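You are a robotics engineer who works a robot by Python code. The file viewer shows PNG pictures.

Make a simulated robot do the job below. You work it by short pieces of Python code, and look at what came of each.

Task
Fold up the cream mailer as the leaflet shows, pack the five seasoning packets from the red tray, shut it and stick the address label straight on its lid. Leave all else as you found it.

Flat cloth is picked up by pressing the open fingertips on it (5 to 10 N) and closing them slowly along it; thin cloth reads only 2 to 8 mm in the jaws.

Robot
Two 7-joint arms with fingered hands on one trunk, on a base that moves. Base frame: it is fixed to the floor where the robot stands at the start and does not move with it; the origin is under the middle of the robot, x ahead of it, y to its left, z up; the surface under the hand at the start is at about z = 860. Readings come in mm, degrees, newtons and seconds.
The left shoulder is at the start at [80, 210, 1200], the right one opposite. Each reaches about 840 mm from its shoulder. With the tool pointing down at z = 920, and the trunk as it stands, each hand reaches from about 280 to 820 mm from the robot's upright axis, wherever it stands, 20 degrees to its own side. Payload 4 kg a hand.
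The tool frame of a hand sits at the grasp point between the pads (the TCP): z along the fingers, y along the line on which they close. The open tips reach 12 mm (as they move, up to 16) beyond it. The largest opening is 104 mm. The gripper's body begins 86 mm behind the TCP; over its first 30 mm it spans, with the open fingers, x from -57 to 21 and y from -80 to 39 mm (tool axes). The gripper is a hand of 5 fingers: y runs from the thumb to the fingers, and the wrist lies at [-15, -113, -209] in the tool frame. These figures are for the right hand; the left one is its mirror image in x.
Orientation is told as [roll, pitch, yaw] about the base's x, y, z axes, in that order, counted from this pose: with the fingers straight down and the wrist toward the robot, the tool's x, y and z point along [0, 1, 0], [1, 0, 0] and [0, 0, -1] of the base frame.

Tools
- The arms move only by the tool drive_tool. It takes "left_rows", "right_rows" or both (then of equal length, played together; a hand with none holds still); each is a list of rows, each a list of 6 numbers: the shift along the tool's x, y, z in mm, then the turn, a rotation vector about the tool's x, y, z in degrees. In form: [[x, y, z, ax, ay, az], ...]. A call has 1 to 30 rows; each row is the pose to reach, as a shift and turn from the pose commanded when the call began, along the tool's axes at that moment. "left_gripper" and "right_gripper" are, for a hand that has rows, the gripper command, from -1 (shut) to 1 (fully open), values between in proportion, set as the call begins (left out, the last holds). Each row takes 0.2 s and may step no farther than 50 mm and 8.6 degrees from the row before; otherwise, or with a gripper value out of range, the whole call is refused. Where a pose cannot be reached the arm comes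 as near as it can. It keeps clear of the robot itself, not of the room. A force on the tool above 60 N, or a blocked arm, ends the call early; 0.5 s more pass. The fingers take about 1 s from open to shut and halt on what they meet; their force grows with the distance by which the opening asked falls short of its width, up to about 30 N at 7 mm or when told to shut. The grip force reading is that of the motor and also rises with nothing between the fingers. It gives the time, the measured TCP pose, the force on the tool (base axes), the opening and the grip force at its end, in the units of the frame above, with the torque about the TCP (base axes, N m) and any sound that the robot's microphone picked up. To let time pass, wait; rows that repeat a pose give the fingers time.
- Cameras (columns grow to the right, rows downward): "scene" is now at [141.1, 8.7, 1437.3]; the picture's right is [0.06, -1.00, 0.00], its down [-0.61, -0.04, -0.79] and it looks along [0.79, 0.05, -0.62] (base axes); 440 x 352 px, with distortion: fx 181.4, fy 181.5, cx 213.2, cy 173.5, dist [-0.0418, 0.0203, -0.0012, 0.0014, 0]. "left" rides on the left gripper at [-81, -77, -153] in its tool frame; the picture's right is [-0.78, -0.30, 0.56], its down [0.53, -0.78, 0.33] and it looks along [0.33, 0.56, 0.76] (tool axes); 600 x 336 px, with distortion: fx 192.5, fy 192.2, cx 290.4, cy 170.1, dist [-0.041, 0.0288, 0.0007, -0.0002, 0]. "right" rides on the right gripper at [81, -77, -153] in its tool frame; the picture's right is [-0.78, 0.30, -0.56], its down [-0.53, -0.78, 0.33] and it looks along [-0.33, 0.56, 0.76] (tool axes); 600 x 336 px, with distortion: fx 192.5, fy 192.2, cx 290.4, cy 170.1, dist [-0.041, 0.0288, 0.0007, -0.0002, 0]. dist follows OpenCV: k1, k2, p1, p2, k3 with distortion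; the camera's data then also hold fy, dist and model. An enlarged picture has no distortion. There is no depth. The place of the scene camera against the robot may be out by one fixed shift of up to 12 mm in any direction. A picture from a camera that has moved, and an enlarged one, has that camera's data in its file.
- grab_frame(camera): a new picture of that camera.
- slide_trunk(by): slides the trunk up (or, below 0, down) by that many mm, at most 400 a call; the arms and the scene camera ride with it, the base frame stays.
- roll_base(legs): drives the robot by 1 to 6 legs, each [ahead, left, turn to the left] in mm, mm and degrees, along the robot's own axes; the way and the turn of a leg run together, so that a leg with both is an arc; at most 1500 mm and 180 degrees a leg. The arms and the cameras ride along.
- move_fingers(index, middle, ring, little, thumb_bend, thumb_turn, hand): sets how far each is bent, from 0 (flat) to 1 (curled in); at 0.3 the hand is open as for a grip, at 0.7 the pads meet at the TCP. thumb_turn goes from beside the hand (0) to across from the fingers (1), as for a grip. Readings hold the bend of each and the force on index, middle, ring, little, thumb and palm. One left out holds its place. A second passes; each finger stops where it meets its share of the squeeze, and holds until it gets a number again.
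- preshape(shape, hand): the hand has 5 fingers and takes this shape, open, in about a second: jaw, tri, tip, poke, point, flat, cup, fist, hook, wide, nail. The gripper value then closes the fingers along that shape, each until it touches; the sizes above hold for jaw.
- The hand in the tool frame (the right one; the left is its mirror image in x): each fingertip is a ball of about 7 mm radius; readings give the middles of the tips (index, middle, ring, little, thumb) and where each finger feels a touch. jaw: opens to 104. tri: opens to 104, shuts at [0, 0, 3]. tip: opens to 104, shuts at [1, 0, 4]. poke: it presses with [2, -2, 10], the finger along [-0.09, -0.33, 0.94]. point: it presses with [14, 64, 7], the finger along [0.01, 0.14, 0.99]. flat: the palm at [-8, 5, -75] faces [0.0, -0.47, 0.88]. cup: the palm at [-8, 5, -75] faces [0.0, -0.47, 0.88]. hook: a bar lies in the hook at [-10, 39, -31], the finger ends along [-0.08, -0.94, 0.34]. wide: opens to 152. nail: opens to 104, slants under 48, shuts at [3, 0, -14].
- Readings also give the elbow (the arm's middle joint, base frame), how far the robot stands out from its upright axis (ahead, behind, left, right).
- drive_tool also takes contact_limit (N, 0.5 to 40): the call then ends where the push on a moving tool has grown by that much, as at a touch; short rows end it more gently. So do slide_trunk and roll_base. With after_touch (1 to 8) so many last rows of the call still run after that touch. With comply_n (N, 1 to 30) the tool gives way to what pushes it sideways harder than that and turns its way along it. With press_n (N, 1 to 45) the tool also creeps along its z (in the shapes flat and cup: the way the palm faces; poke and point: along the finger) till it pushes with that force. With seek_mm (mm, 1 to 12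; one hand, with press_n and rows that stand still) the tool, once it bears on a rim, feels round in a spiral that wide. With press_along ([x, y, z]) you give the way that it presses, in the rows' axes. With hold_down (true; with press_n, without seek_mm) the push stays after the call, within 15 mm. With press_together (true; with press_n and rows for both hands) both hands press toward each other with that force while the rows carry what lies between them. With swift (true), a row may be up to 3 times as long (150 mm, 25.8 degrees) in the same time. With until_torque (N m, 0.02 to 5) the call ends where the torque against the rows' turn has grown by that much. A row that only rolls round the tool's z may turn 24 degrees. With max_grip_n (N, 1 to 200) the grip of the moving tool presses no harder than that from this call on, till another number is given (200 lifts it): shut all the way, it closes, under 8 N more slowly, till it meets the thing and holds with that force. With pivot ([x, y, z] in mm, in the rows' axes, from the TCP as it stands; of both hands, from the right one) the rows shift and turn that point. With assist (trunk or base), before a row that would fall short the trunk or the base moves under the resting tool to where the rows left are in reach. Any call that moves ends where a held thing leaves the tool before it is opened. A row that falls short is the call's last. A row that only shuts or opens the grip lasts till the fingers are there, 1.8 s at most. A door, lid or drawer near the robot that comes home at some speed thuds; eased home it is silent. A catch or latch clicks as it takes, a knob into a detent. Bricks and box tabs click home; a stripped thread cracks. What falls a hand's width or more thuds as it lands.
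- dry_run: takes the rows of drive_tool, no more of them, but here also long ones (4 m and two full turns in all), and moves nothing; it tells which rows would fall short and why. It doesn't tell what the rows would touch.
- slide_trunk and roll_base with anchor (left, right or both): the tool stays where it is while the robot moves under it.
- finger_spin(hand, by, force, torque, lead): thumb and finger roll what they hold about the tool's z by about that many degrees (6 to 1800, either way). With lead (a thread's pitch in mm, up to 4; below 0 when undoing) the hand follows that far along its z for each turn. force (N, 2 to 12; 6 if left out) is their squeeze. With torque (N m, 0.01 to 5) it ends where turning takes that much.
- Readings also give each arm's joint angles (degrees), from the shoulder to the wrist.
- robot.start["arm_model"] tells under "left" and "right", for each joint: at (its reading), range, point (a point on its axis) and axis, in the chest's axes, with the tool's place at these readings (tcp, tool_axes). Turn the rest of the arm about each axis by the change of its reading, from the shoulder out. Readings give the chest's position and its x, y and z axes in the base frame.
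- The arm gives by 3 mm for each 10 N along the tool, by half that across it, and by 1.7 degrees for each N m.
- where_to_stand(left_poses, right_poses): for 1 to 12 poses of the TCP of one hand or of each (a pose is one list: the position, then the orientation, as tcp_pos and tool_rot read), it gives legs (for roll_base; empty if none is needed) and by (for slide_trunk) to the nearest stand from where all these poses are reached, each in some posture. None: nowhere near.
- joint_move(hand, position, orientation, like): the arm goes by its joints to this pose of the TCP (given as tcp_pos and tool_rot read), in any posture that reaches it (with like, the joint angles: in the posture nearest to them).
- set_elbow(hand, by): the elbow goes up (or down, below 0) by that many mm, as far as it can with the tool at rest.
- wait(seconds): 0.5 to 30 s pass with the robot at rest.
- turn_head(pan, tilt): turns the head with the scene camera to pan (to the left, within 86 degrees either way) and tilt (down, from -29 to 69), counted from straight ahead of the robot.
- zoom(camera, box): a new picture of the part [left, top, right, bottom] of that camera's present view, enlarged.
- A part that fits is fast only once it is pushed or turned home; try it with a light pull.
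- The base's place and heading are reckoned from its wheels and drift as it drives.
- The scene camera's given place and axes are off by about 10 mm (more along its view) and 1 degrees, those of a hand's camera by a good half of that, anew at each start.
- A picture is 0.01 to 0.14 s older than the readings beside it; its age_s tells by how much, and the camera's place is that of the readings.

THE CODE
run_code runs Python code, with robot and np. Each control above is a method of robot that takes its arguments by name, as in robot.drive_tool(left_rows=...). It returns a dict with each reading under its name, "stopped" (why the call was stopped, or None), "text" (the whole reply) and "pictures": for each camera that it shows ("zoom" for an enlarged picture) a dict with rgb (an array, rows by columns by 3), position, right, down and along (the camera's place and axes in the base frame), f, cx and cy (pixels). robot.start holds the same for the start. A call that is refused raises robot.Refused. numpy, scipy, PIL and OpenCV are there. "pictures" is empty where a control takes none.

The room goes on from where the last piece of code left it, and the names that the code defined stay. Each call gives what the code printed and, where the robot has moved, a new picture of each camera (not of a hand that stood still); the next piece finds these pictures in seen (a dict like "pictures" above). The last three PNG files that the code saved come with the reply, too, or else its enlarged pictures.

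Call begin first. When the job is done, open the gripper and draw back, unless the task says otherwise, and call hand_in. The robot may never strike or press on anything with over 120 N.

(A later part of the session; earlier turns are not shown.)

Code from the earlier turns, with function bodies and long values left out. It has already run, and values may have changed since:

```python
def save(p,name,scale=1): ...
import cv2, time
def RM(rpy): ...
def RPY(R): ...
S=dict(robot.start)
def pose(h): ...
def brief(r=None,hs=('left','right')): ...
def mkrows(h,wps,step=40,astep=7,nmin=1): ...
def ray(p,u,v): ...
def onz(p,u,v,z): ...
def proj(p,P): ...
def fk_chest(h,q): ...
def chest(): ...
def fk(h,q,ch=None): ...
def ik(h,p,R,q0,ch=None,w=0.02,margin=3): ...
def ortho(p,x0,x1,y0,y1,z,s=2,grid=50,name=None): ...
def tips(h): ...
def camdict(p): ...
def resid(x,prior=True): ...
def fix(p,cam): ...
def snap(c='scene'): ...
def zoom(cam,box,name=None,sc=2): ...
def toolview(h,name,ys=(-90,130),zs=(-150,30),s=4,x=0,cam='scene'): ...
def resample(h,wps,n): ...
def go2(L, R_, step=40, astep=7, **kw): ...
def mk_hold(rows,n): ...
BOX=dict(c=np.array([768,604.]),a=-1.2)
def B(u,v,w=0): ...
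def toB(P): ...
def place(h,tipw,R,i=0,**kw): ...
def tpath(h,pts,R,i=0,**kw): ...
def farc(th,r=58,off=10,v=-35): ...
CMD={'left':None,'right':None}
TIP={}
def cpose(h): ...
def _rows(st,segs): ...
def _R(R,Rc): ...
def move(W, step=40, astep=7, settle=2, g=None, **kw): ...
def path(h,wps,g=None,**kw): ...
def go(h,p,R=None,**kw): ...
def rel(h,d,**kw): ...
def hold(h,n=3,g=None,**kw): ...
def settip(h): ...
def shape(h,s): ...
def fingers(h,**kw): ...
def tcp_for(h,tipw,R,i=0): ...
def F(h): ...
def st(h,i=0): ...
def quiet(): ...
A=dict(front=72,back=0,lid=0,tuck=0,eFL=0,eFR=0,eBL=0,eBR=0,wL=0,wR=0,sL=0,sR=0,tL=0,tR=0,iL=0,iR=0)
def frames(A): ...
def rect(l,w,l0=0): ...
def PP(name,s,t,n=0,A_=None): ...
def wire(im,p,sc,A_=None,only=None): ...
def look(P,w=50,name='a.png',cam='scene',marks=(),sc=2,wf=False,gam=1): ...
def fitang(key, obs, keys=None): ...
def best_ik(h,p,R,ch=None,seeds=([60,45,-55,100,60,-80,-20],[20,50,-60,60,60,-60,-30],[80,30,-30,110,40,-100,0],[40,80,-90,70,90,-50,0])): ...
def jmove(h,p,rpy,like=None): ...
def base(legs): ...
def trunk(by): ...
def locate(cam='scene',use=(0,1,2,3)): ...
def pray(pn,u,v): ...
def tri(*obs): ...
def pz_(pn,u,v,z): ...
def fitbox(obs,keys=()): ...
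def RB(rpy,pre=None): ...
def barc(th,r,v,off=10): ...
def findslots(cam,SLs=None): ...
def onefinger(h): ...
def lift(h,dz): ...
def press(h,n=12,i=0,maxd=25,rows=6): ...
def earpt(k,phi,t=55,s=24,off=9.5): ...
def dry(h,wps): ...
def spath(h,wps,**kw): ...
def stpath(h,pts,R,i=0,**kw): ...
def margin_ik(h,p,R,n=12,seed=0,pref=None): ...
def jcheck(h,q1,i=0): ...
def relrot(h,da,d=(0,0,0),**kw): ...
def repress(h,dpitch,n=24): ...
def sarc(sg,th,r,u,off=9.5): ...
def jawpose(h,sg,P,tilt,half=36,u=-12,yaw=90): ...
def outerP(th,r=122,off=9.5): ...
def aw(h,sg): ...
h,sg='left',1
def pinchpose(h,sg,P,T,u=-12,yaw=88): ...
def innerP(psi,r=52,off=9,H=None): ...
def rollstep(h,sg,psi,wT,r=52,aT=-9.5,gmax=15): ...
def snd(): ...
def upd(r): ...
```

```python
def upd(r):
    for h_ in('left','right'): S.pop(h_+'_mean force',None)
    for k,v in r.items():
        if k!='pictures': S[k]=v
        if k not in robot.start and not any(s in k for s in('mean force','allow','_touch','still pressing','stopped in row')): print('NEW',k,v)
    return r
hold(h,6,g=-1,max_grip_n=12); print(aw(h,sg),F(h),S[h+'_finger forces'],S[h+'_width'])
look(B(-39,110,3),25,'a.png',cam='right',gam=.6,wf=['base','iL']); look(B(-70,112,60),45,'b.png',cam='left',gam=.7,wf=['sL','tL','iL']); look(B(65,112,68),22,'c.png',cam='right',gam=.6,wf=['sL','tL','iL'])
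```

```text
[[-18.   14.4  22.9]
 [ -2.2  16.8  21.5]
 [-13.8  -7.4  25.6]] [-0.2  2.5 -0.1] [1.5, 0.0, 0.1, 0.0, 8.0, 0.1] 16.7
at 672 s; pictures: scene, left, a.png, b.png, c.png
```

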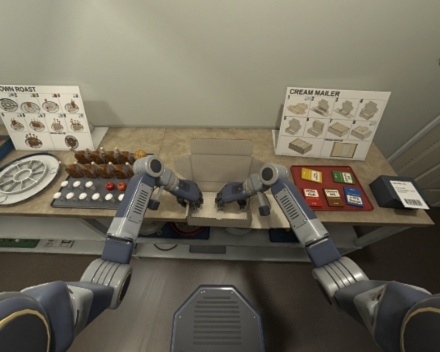

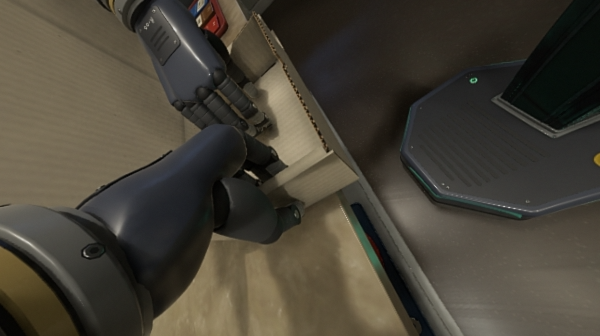

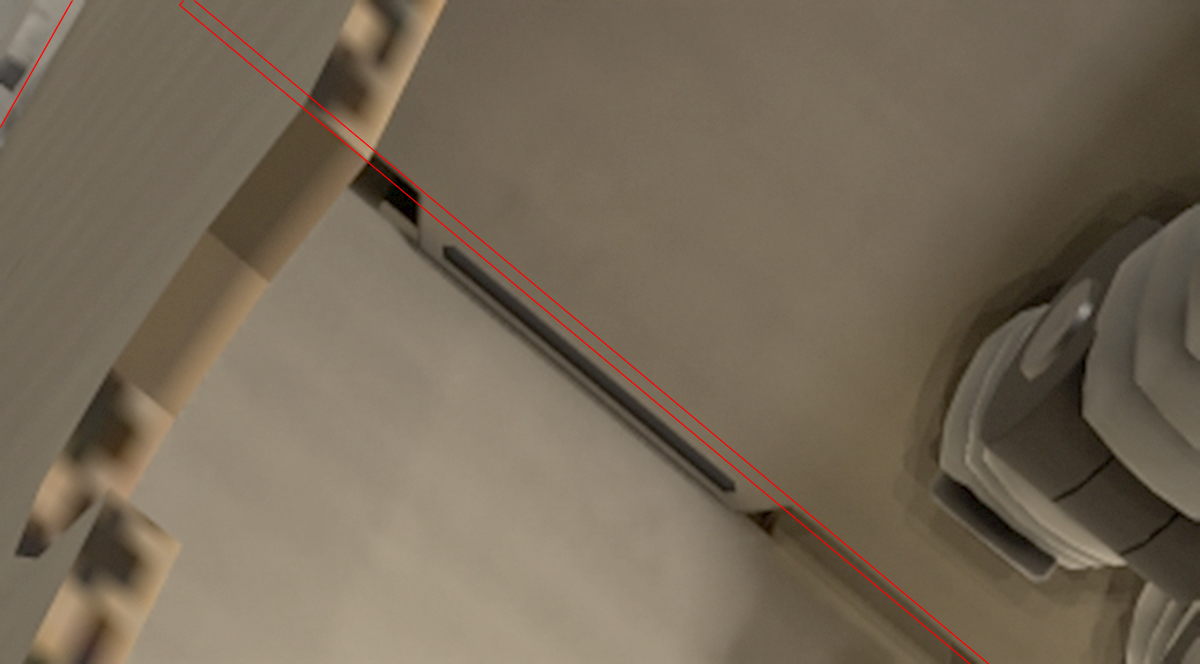

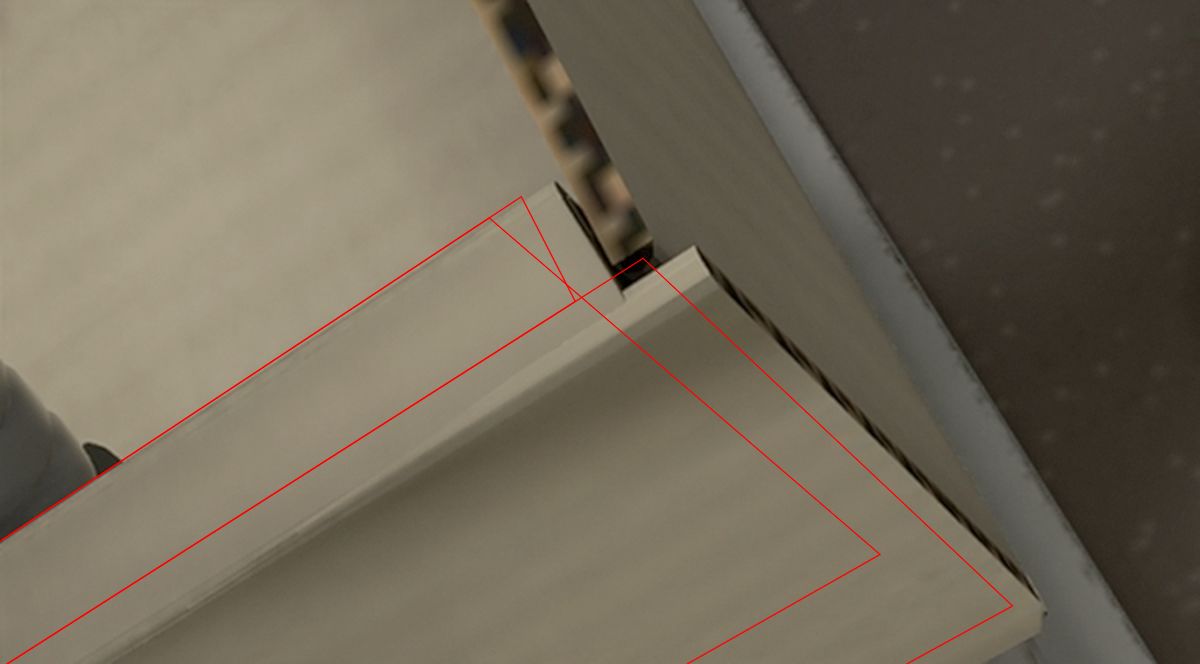

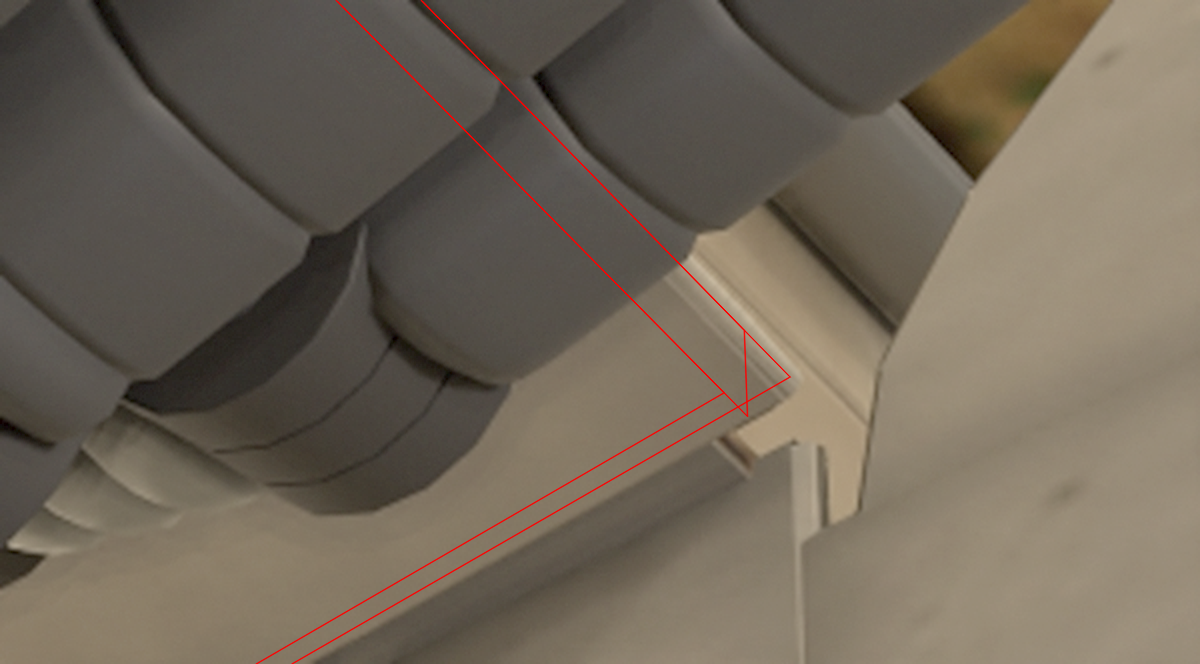

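```python
hold(h,5,g=-1,max_grip_n=200); print(aw(h,sg),F(h),S[h+'_finger forces'],S[h+'_width'])
rel(h,B(0,1.5,-9)-B(0,0,0),step=2); print(aw(h,sg),F(h),S[h+'_finger forces'],S[h+'_width'])
look(B(-39,110,3),25,'a.png',cam='right',gam=.6)
```

```text
[[-19.9  11.3  24.8]
 [ -2.5  13.8  25.2]
 [-14.   -6.8  27.4]] [-0.2  8.5  0. ] [10.6, 2.9, 1.7, 0.0, 23.9, 0.0] 13.5
[[-19.   11.1  21.8]
 [ -1.5  13.5  23. ]
 [-13.   -7.2  25. ]] [-2.1  9.5 16. ] [13.0, 3.7, 2.1, 0.0, 28.0, 0.0] 13.0
at 676 s; pictures: scene, left, a.png
```

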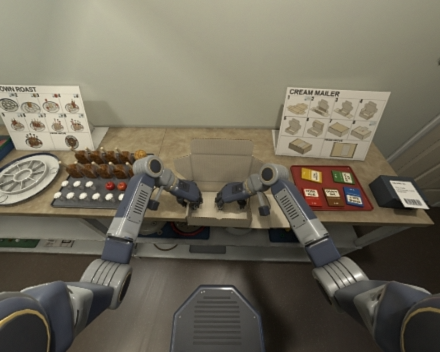

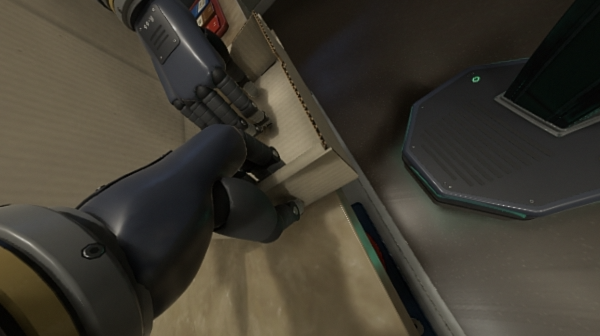

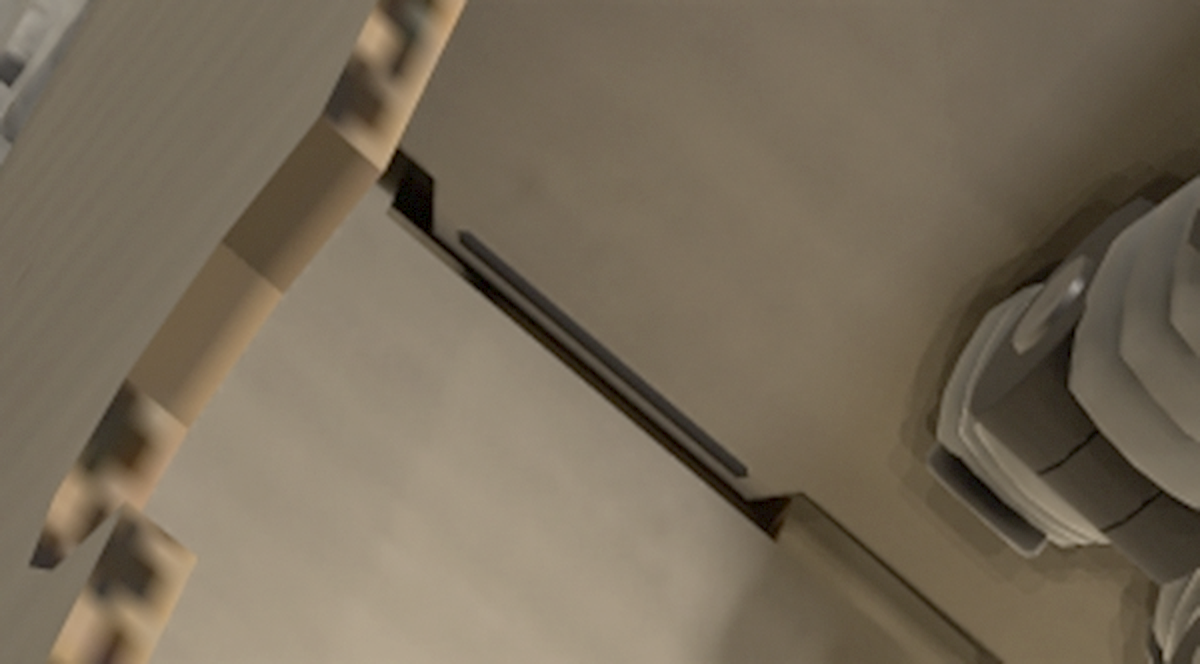

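```python
rel(h,[0,0,7],g=-1,max_grip_n=12,step=2); print(aw(h,sg),F(h),S[h+'_finger forces'],S[h+'_width'])
def orthoB(cam,u0,u1,v0,v1,w=0,s=6,grid=10,name='a.png',gam=1):
    sn=snap(cam); H,W=sn['rgb'].shape[:2]; uv=proj(sn,np.array([B(a,b,w) for a in(u0,u1) for b in(v0,v1)]))
    lo=np.maximum(uv.min(0),0); hi=np.minimum(uv.max(0),[W,H]); p=zoom(cam,[lo[0],lo[1],hi[0],hi[1]])
    U,V=np.meshgrid(np.arange(u1,u0,-1/s),np.arange(v1,v0,-1/s),indexing='ij'); o=B(0,0,w); eu=B(1,0,w)-o; ev=B(0,1,w)-o
    uv=proj(p,o+U.reshape(-1,1)*eu+V.reshape(-1,1)*ev).astype(np.float32)
    im=cv2.remap(np.ascontiguousarray(p['rgb']),uv[:,0].reshape(U.shape),uv[:,1].reshape(U.shape),cv2.INTER_CUBIC)
    im=(255*(im/255.)**gam).astype(np.uint8)
    for v in range(int(np.ceil(v0/grid))*grid,int(v1)+1,grid):
        j=int((v1-v)*s); cv2.line(im,(j,0),(j,10),(255,255,0),1); cv2.putText(im,str(v),(j-12,22),0,.35,(255,255,0),1)
        for u in range(int(np.ceil(u0/grid))*grid,int(u1)+1,grid): cv2.circle(im,(j,int((u1-u)*s)),1,(0,255,255),-1)
    for u in range(int(np.ceil(u0/grid))*grid,int(u1)+1,grid): cv2.putText(im,str(u),(0,int((u1-u)*s)),0,.35,(255,255,0),1)
    save(im,name); return im
import os; print(sorted(os.listdir('.'))[-5:])
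lift('right',120); spath('right',[(B(-20,-150,170),RB([0,0,50]))])
orthoB('scene',-85,85,-280,-90,name='a.png'); orthoB('right',-85,85,-280,-90,name='b.png')
```

```text
[[-18.9  13.6  22.4]
 [ -2.   15.9  21.6]
 [-15.3  -6.8  24.8]] [-1.2  5.8  3.7] [3.6, 0.0, 0.5, 0.1, 9.3, 0.0] 13.6
['c.png', 'now.json', 'pics', 'printed.txt', 'z.png']
OFF right [ -0.2  -2.1 -13.4] [-0.5  0.6 -0.3] [0.5, 0.3, 1.1] []
at 682 s; pictures: scene, right, left, a.png, b.png
```

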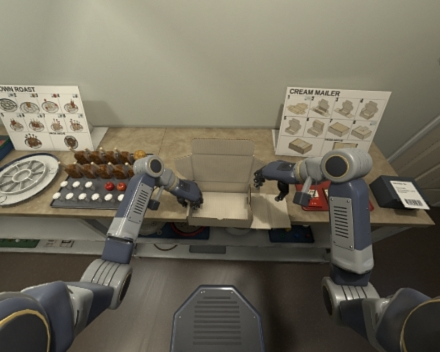

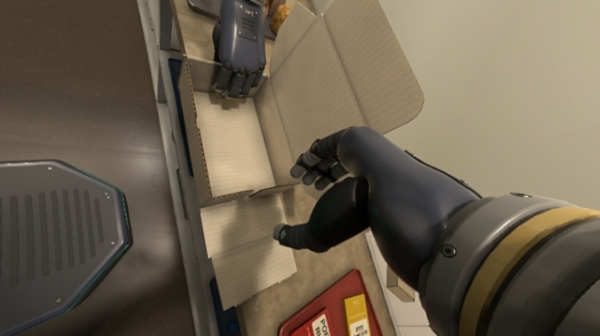

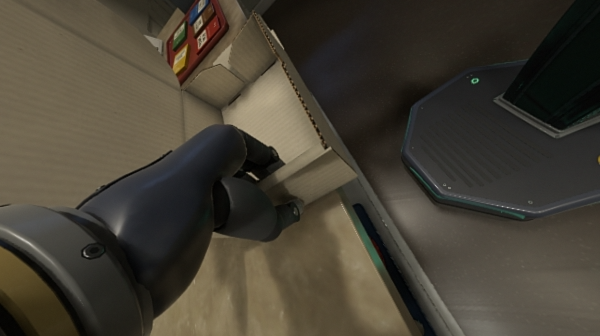

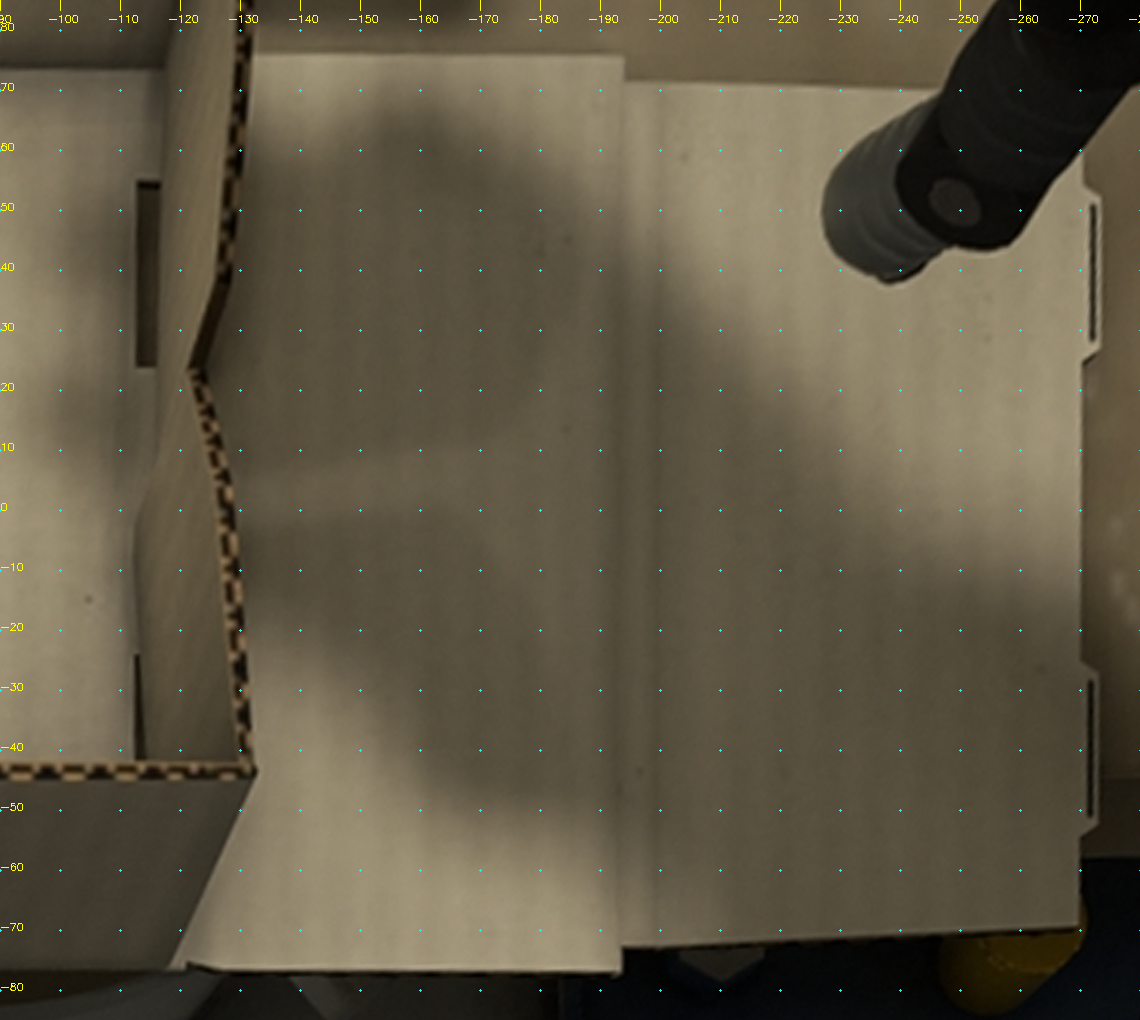

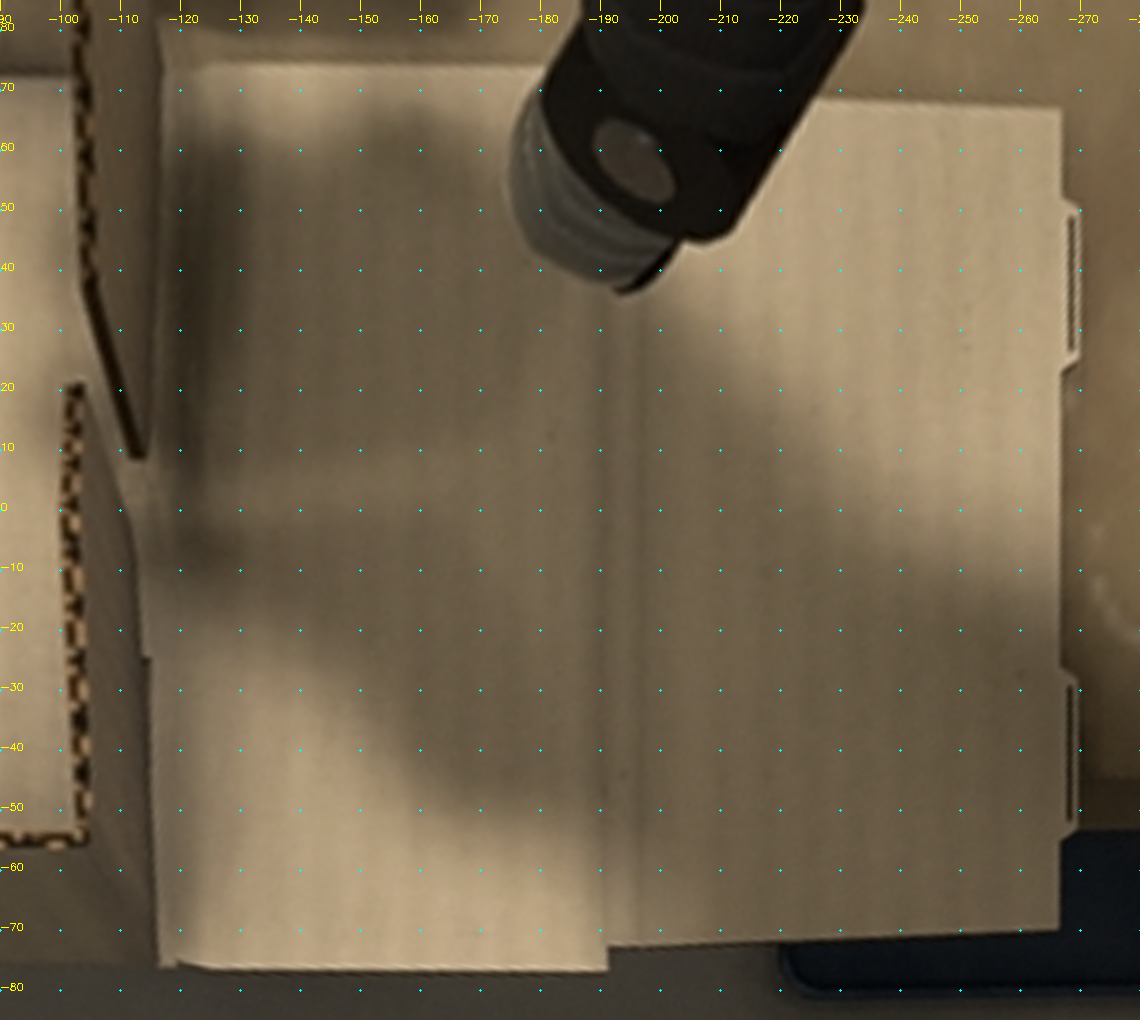

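```python
hold('left',4,g=-0.6); rel('left',B(14,0,0)-B(0,0,0),step=5); hold('left',8,g=-1,max_grip_n=18); print(aw('left',1),F('left'),S['left_finger forces'])
shape('right','point'); upd(robot.wait(seconds=1)); settip('right'); print(TIP['right'])
t=toB(tips('left')); vmid=(t[4,1]+t[0,1])/2; print('wall mid v',vmid)
RR=RB([0,0,20])
W=[tcp_for('right',q,RR,0) for q in[B(-60,20,150),B(-42,vmid-2,115),B(-40,vmid-2,92)]]
if dry('right',W):
    path('right',W,step=20); st('right'); print(S['right_joint angles'])
    look(B(-40,110,70),60,'a.png',cam='left',gam=.7); look(B(-40,110,70),50,'b.png',cam='right',gam=.7)
```

```text
[[-5.7 14.3 21. ]
 [11.2 14.9 21.5]
 [-0.5 -4.3 24.6]] [-0.1 -0.1  0. ] [9.1, 3.8, 0.8, 0.3, 13.6, 0.0]
[[ 13.7  61.4   0.1]
 [-10.2  -6.4 -56.4]
 [-25.5  -8.8 -62.2]
 [-37.1 -10.1 -67.1]
 [ 18.   30.7 -27.6]]
wall mid v 111.77260047017296
right tip [-39.  111.4  92.1] F [-0.1 -0.1  0. ] ff [0.1, 0.1, 0.1, 0.0, 0.0, 0.1]
[1.1, 18.3, -63.6, 105.3, -10.2, -87.4, 45.8]
at 695 s; pictures: scene, right, left, a.png, b.png
```

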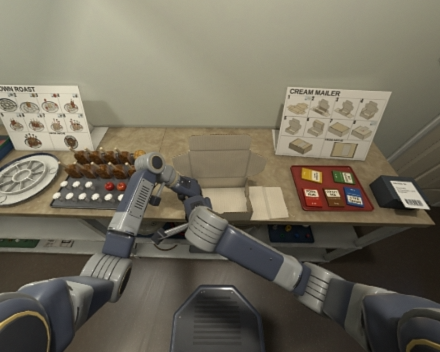

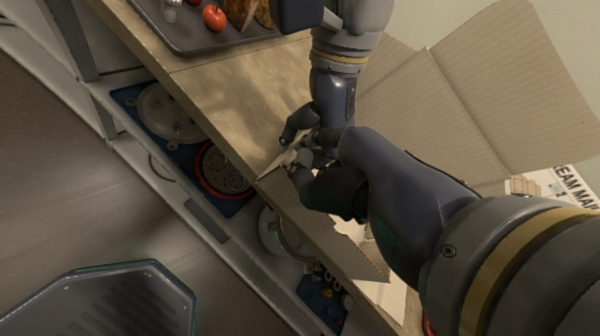

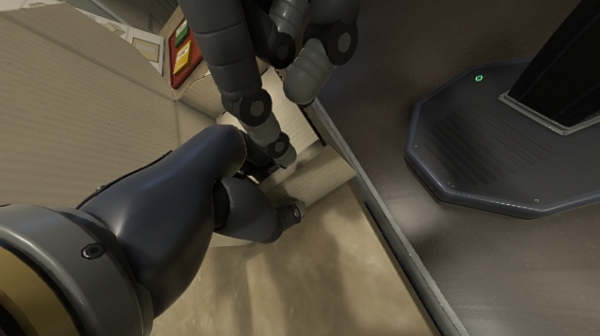

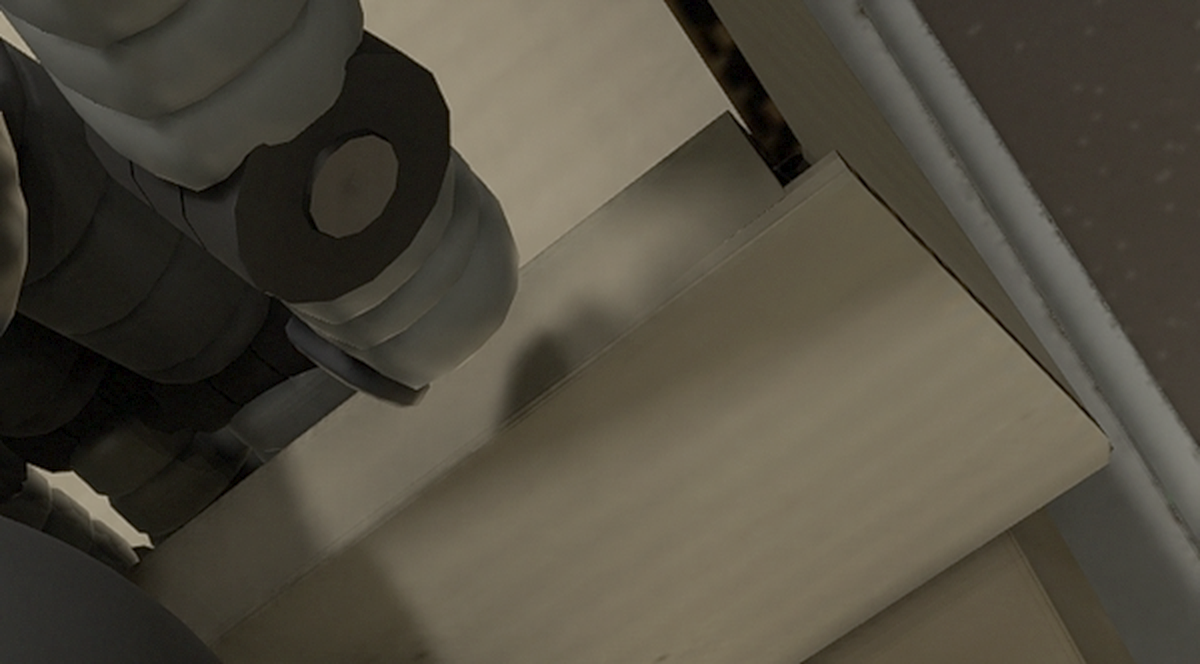

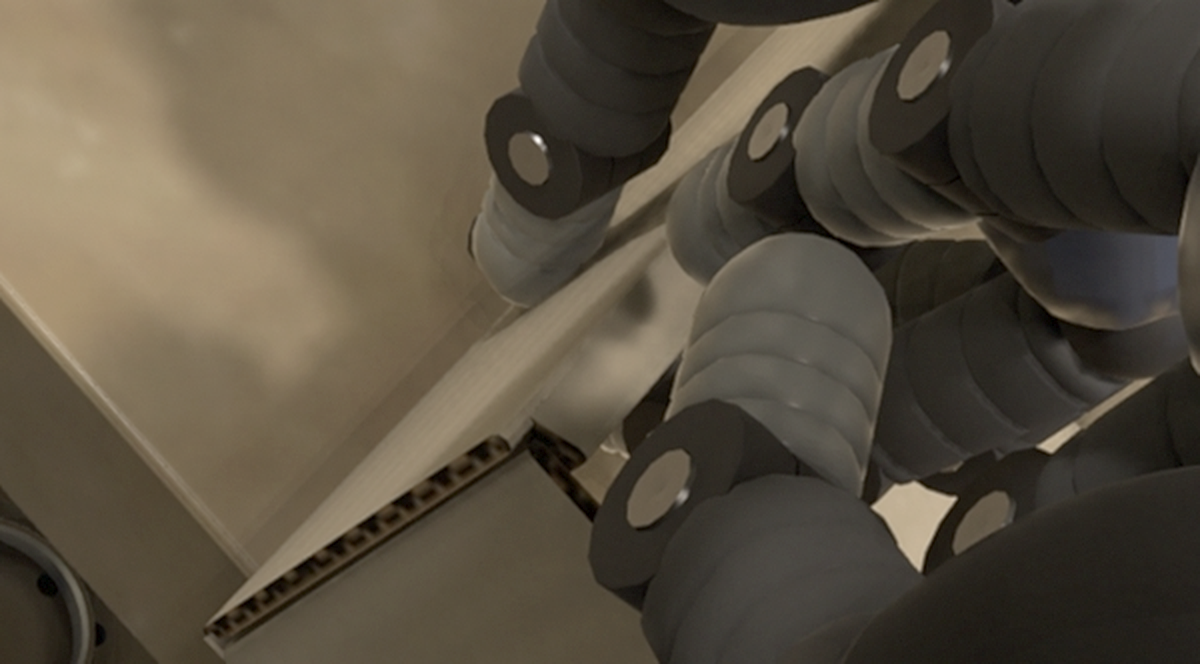

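```python
rel('right',B(0,-1.7,0)-B(0,0,0),step=2)
rel('right',[0,0,-18],step=3,contact_limit=2,settle=0); st('right')
for n in (10,18,26):
    hold('right',5,press_n=n,press_along=[0,0,1]); st('right'); print(S['left_width'],F('left'))
look(B(-50,110,70),60,'a.png',cam='left',gam=.7); look(B(-50,110,70),50,'b.png',cam='right',gam=.7)
```

```text
right tip [-38.5 110.7  77.2] F [0.4 0.8 0. ] ff [1.1, 0.0, 0.0, 0.0, 0.1, 0.0]
right tip [-38.9 111.   74.9] F [-2.2  0.5  6.7] ff [8.4, 0.1, 0.0, 0.0, 0.1, 0.0]
9.3 [ 0.8 -0.9  0.1]
right tip [-34.8 115.1  72.8] F [-2.9  1.4 13. ] ff [13.2, 0.0, 0.0, 0.0, 0.0, 0.1]
9.2 [ 2.1 -0.8 -0.1]
right tip [-41.4 108.5  39.4] F [-0.8  3.7  3.5] ff [2.9, 0.0, 0.0, 0.0, 0.0, 0.0]
9.1 [ 0.5 -3.4  0.1]
at 702 s; pictures: scene, right, a.png, b.png
```

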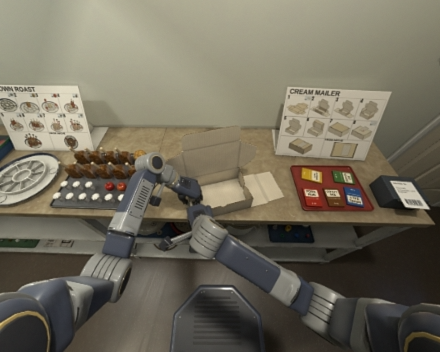

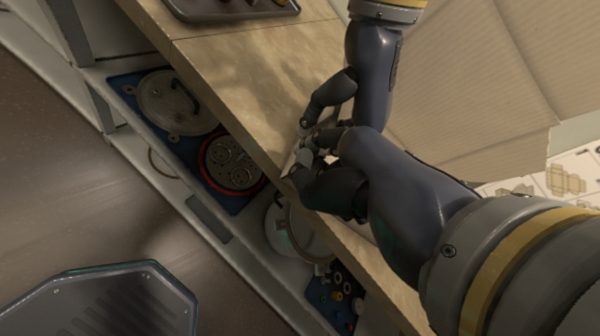

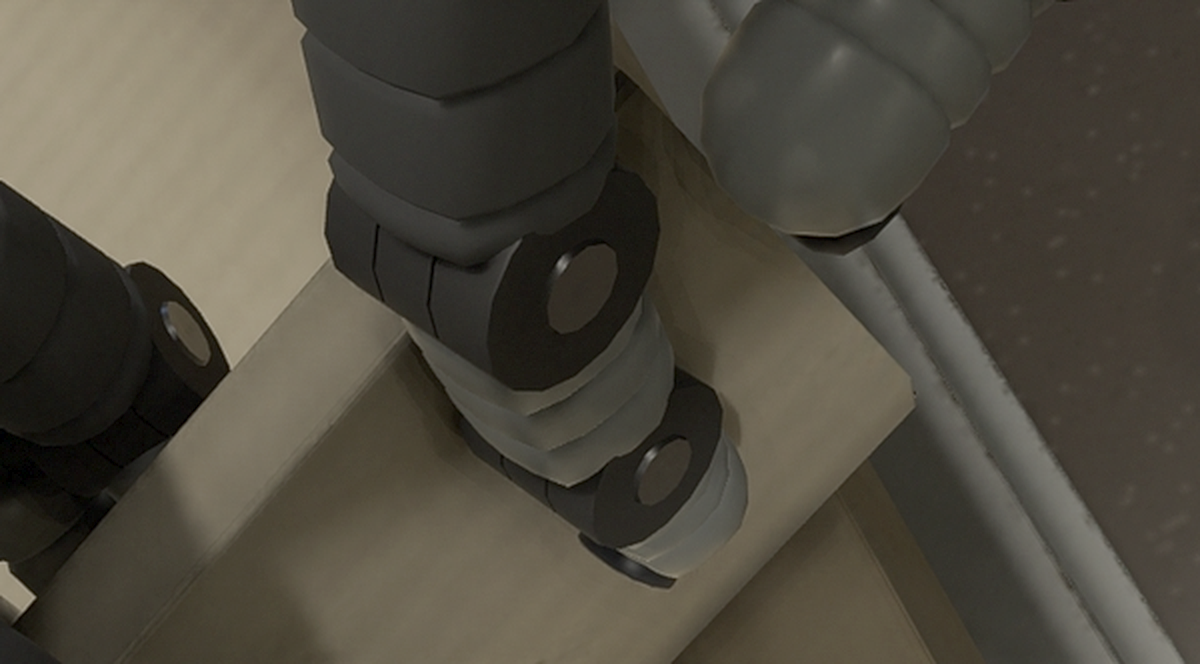

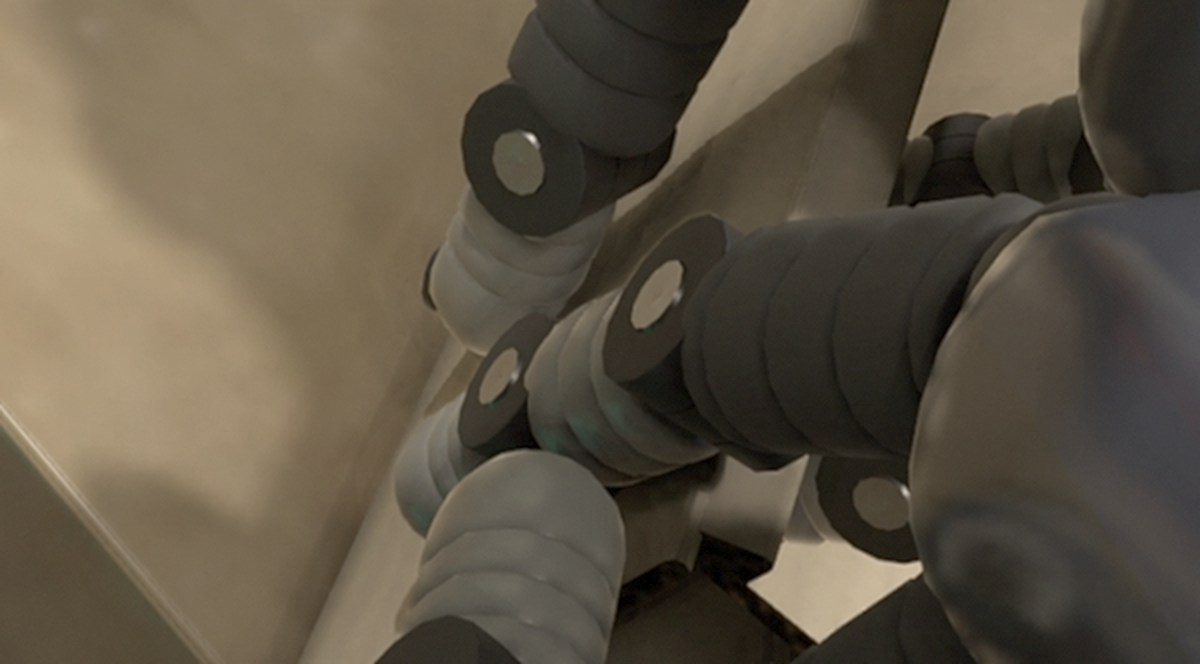

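```python
CMD['right']=None; rel('right',[0,0,90],step=15); hold('right',2); CMD['right']=None
spath('right',[([600,520,1010],[0,0,70])])
BOX['a']=15; BOX['c']=np.array([682.,585]); locate()
print(S['left_width'],S['left_finger forces'])
look([660,600,900],75,'a.png',sc=2.5,wf=True); look([640,690,870],45,'b.png',cam='right',gam=.7)
```

```text
scene []
9.1 [8.9, 3.4, 1.3, 0.0, 13.4, 0.0]
at 707 s; pictures: scene, right, a.png, b.png
```

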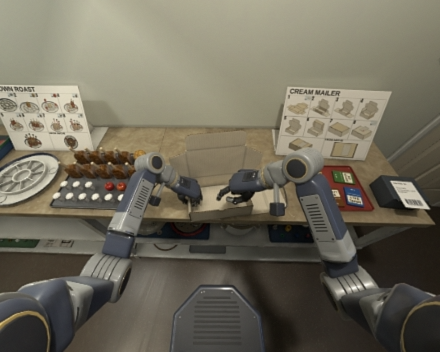

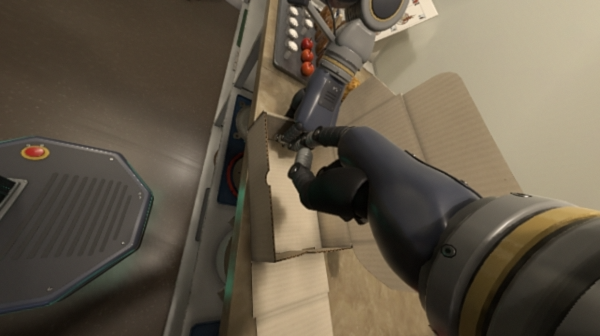

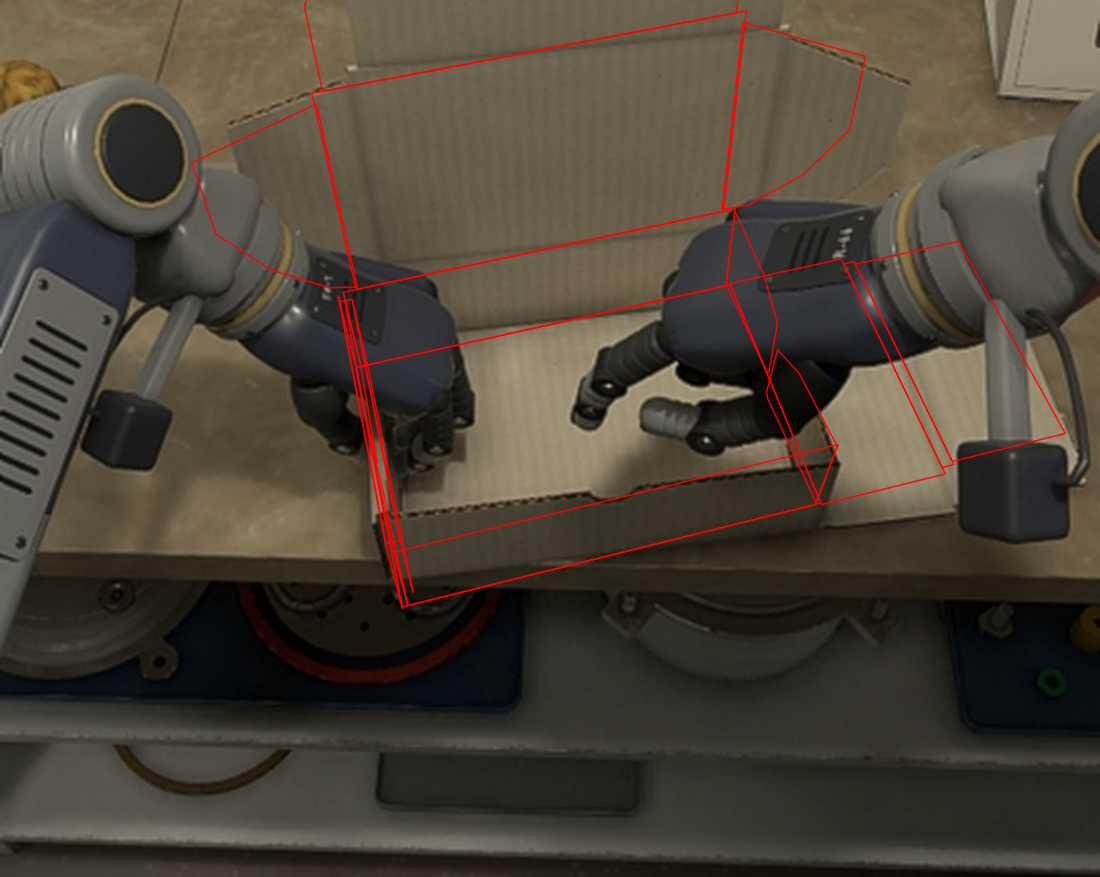

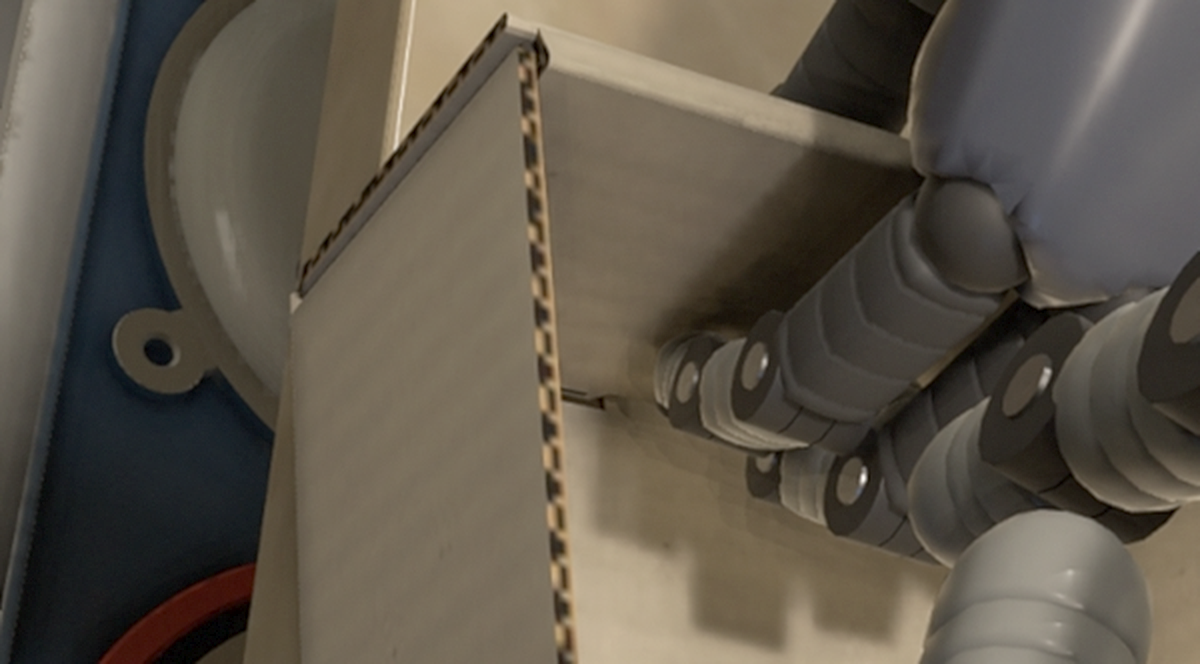

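```python
BOX['a']=7
fitbox([('a','lid',147,106,349,68),('a','lid',147,-106,789,27),('a','front',71,-113,838,462),('a','front',71,113,384,517),('a','sR',0,-76,826,527),('a','front',0,116,390,579)],['back','front'])
shape('right','jaw'); hold('right',4,g=0); settip('right')
spath('right',[(B(5,-44,110),RB([0,0,97])),(B(5,-44,30),None)],step=20)
look(B(-39,110,3),25,'a.png',cam='right',gam=.6,wf=['base']); look(B(0,110,30),70,'b.png',cam='right',gam=.6,wf=['base'])
```

```text
BOX [683.5 578.5] 7.75 {'back': 86.5, 'front': 91.3} res [-1.8  0.7  0.9 -1.   0.4  0.3 -0.6 -0.3 -1.6  1.3  2.9 -1. ]
at 713 s; pictures: scene, right, a.png, b.png
```

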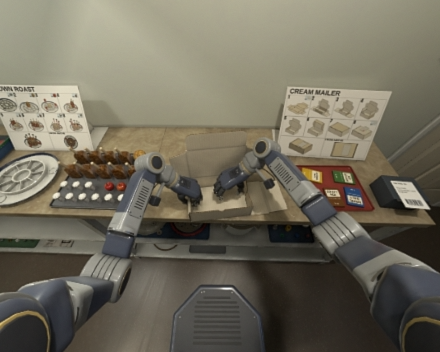

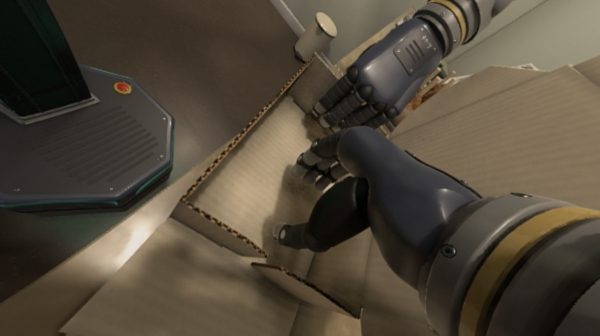

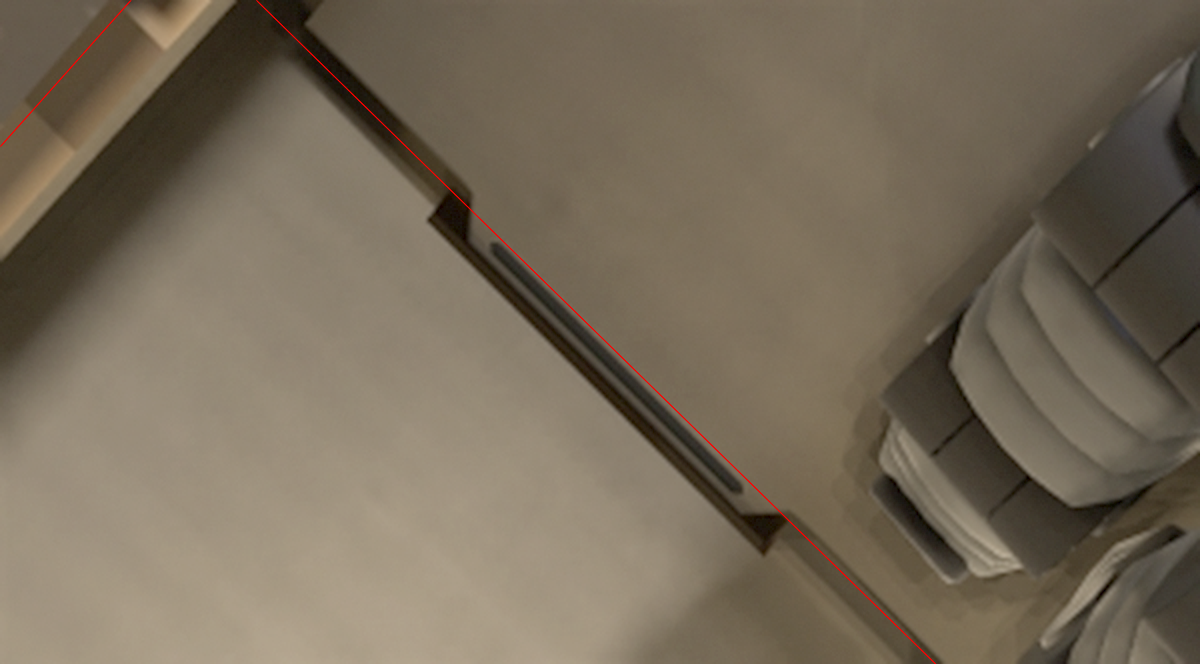

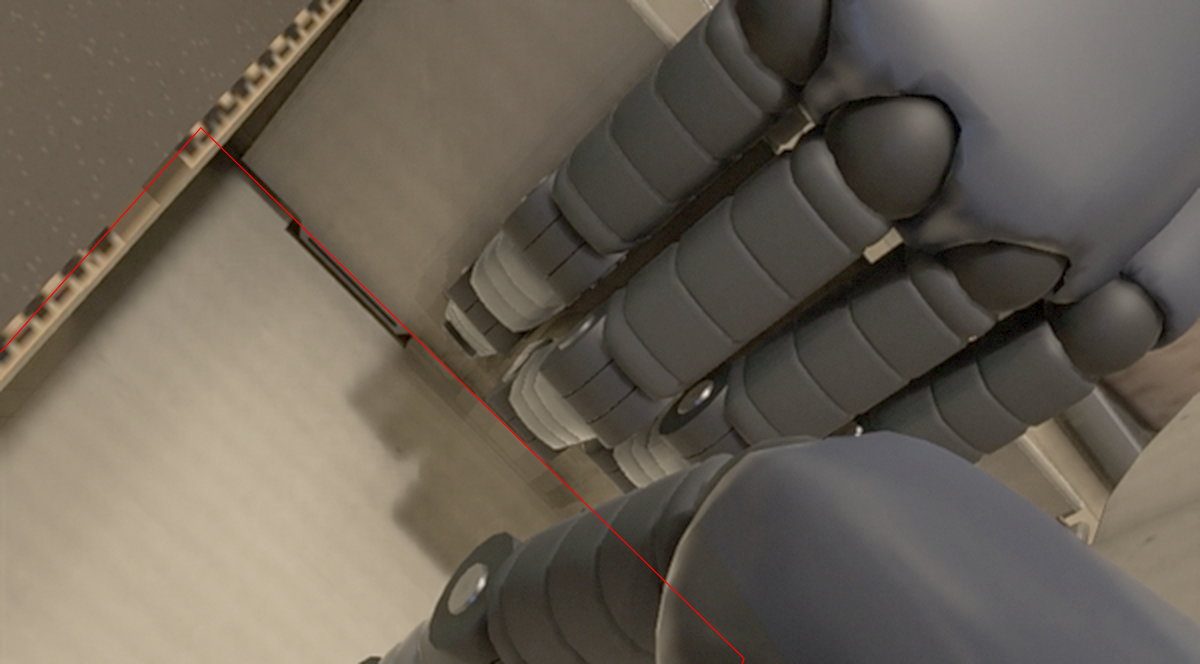

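```python
def upd(r):
    for h_ in('left','right'): S.pop(h_+'_mean force',None)
    for k,v in r.items():
        if k!='pictures': S[k]=v
    for l in r['text'].split('\n'):
        k=l.split(':')[0]
        if k not in robot.start and not any(s in k for s in('mean force','allow','_touch','still pressing','stopped in row')) and l.strip(): print('NEW',l)
    return r
press('right',20,1,rows=6)
hold('left',5,g=-0.55); print(aw('left',1),S['left_finger forces'])
look(B(-39,110,3),25,'a.png',cam='right',gam=.6)
```

```text
press right [12.3 -8.   8.2] [-2.9 -0.3 16.9] [9.4, 4.5, 0.0, 0.0, 5.9, 0.0] None
[[-20.5  17.9  19.3]
 [ -3.6  20.1  19.9]
 [ -9.6 -18.9  23.9]] [0.9, 0.0, 0.0, 0.0, 0.0, 0.1]
at 719 s; pictures: scene, right, left, a.png
```

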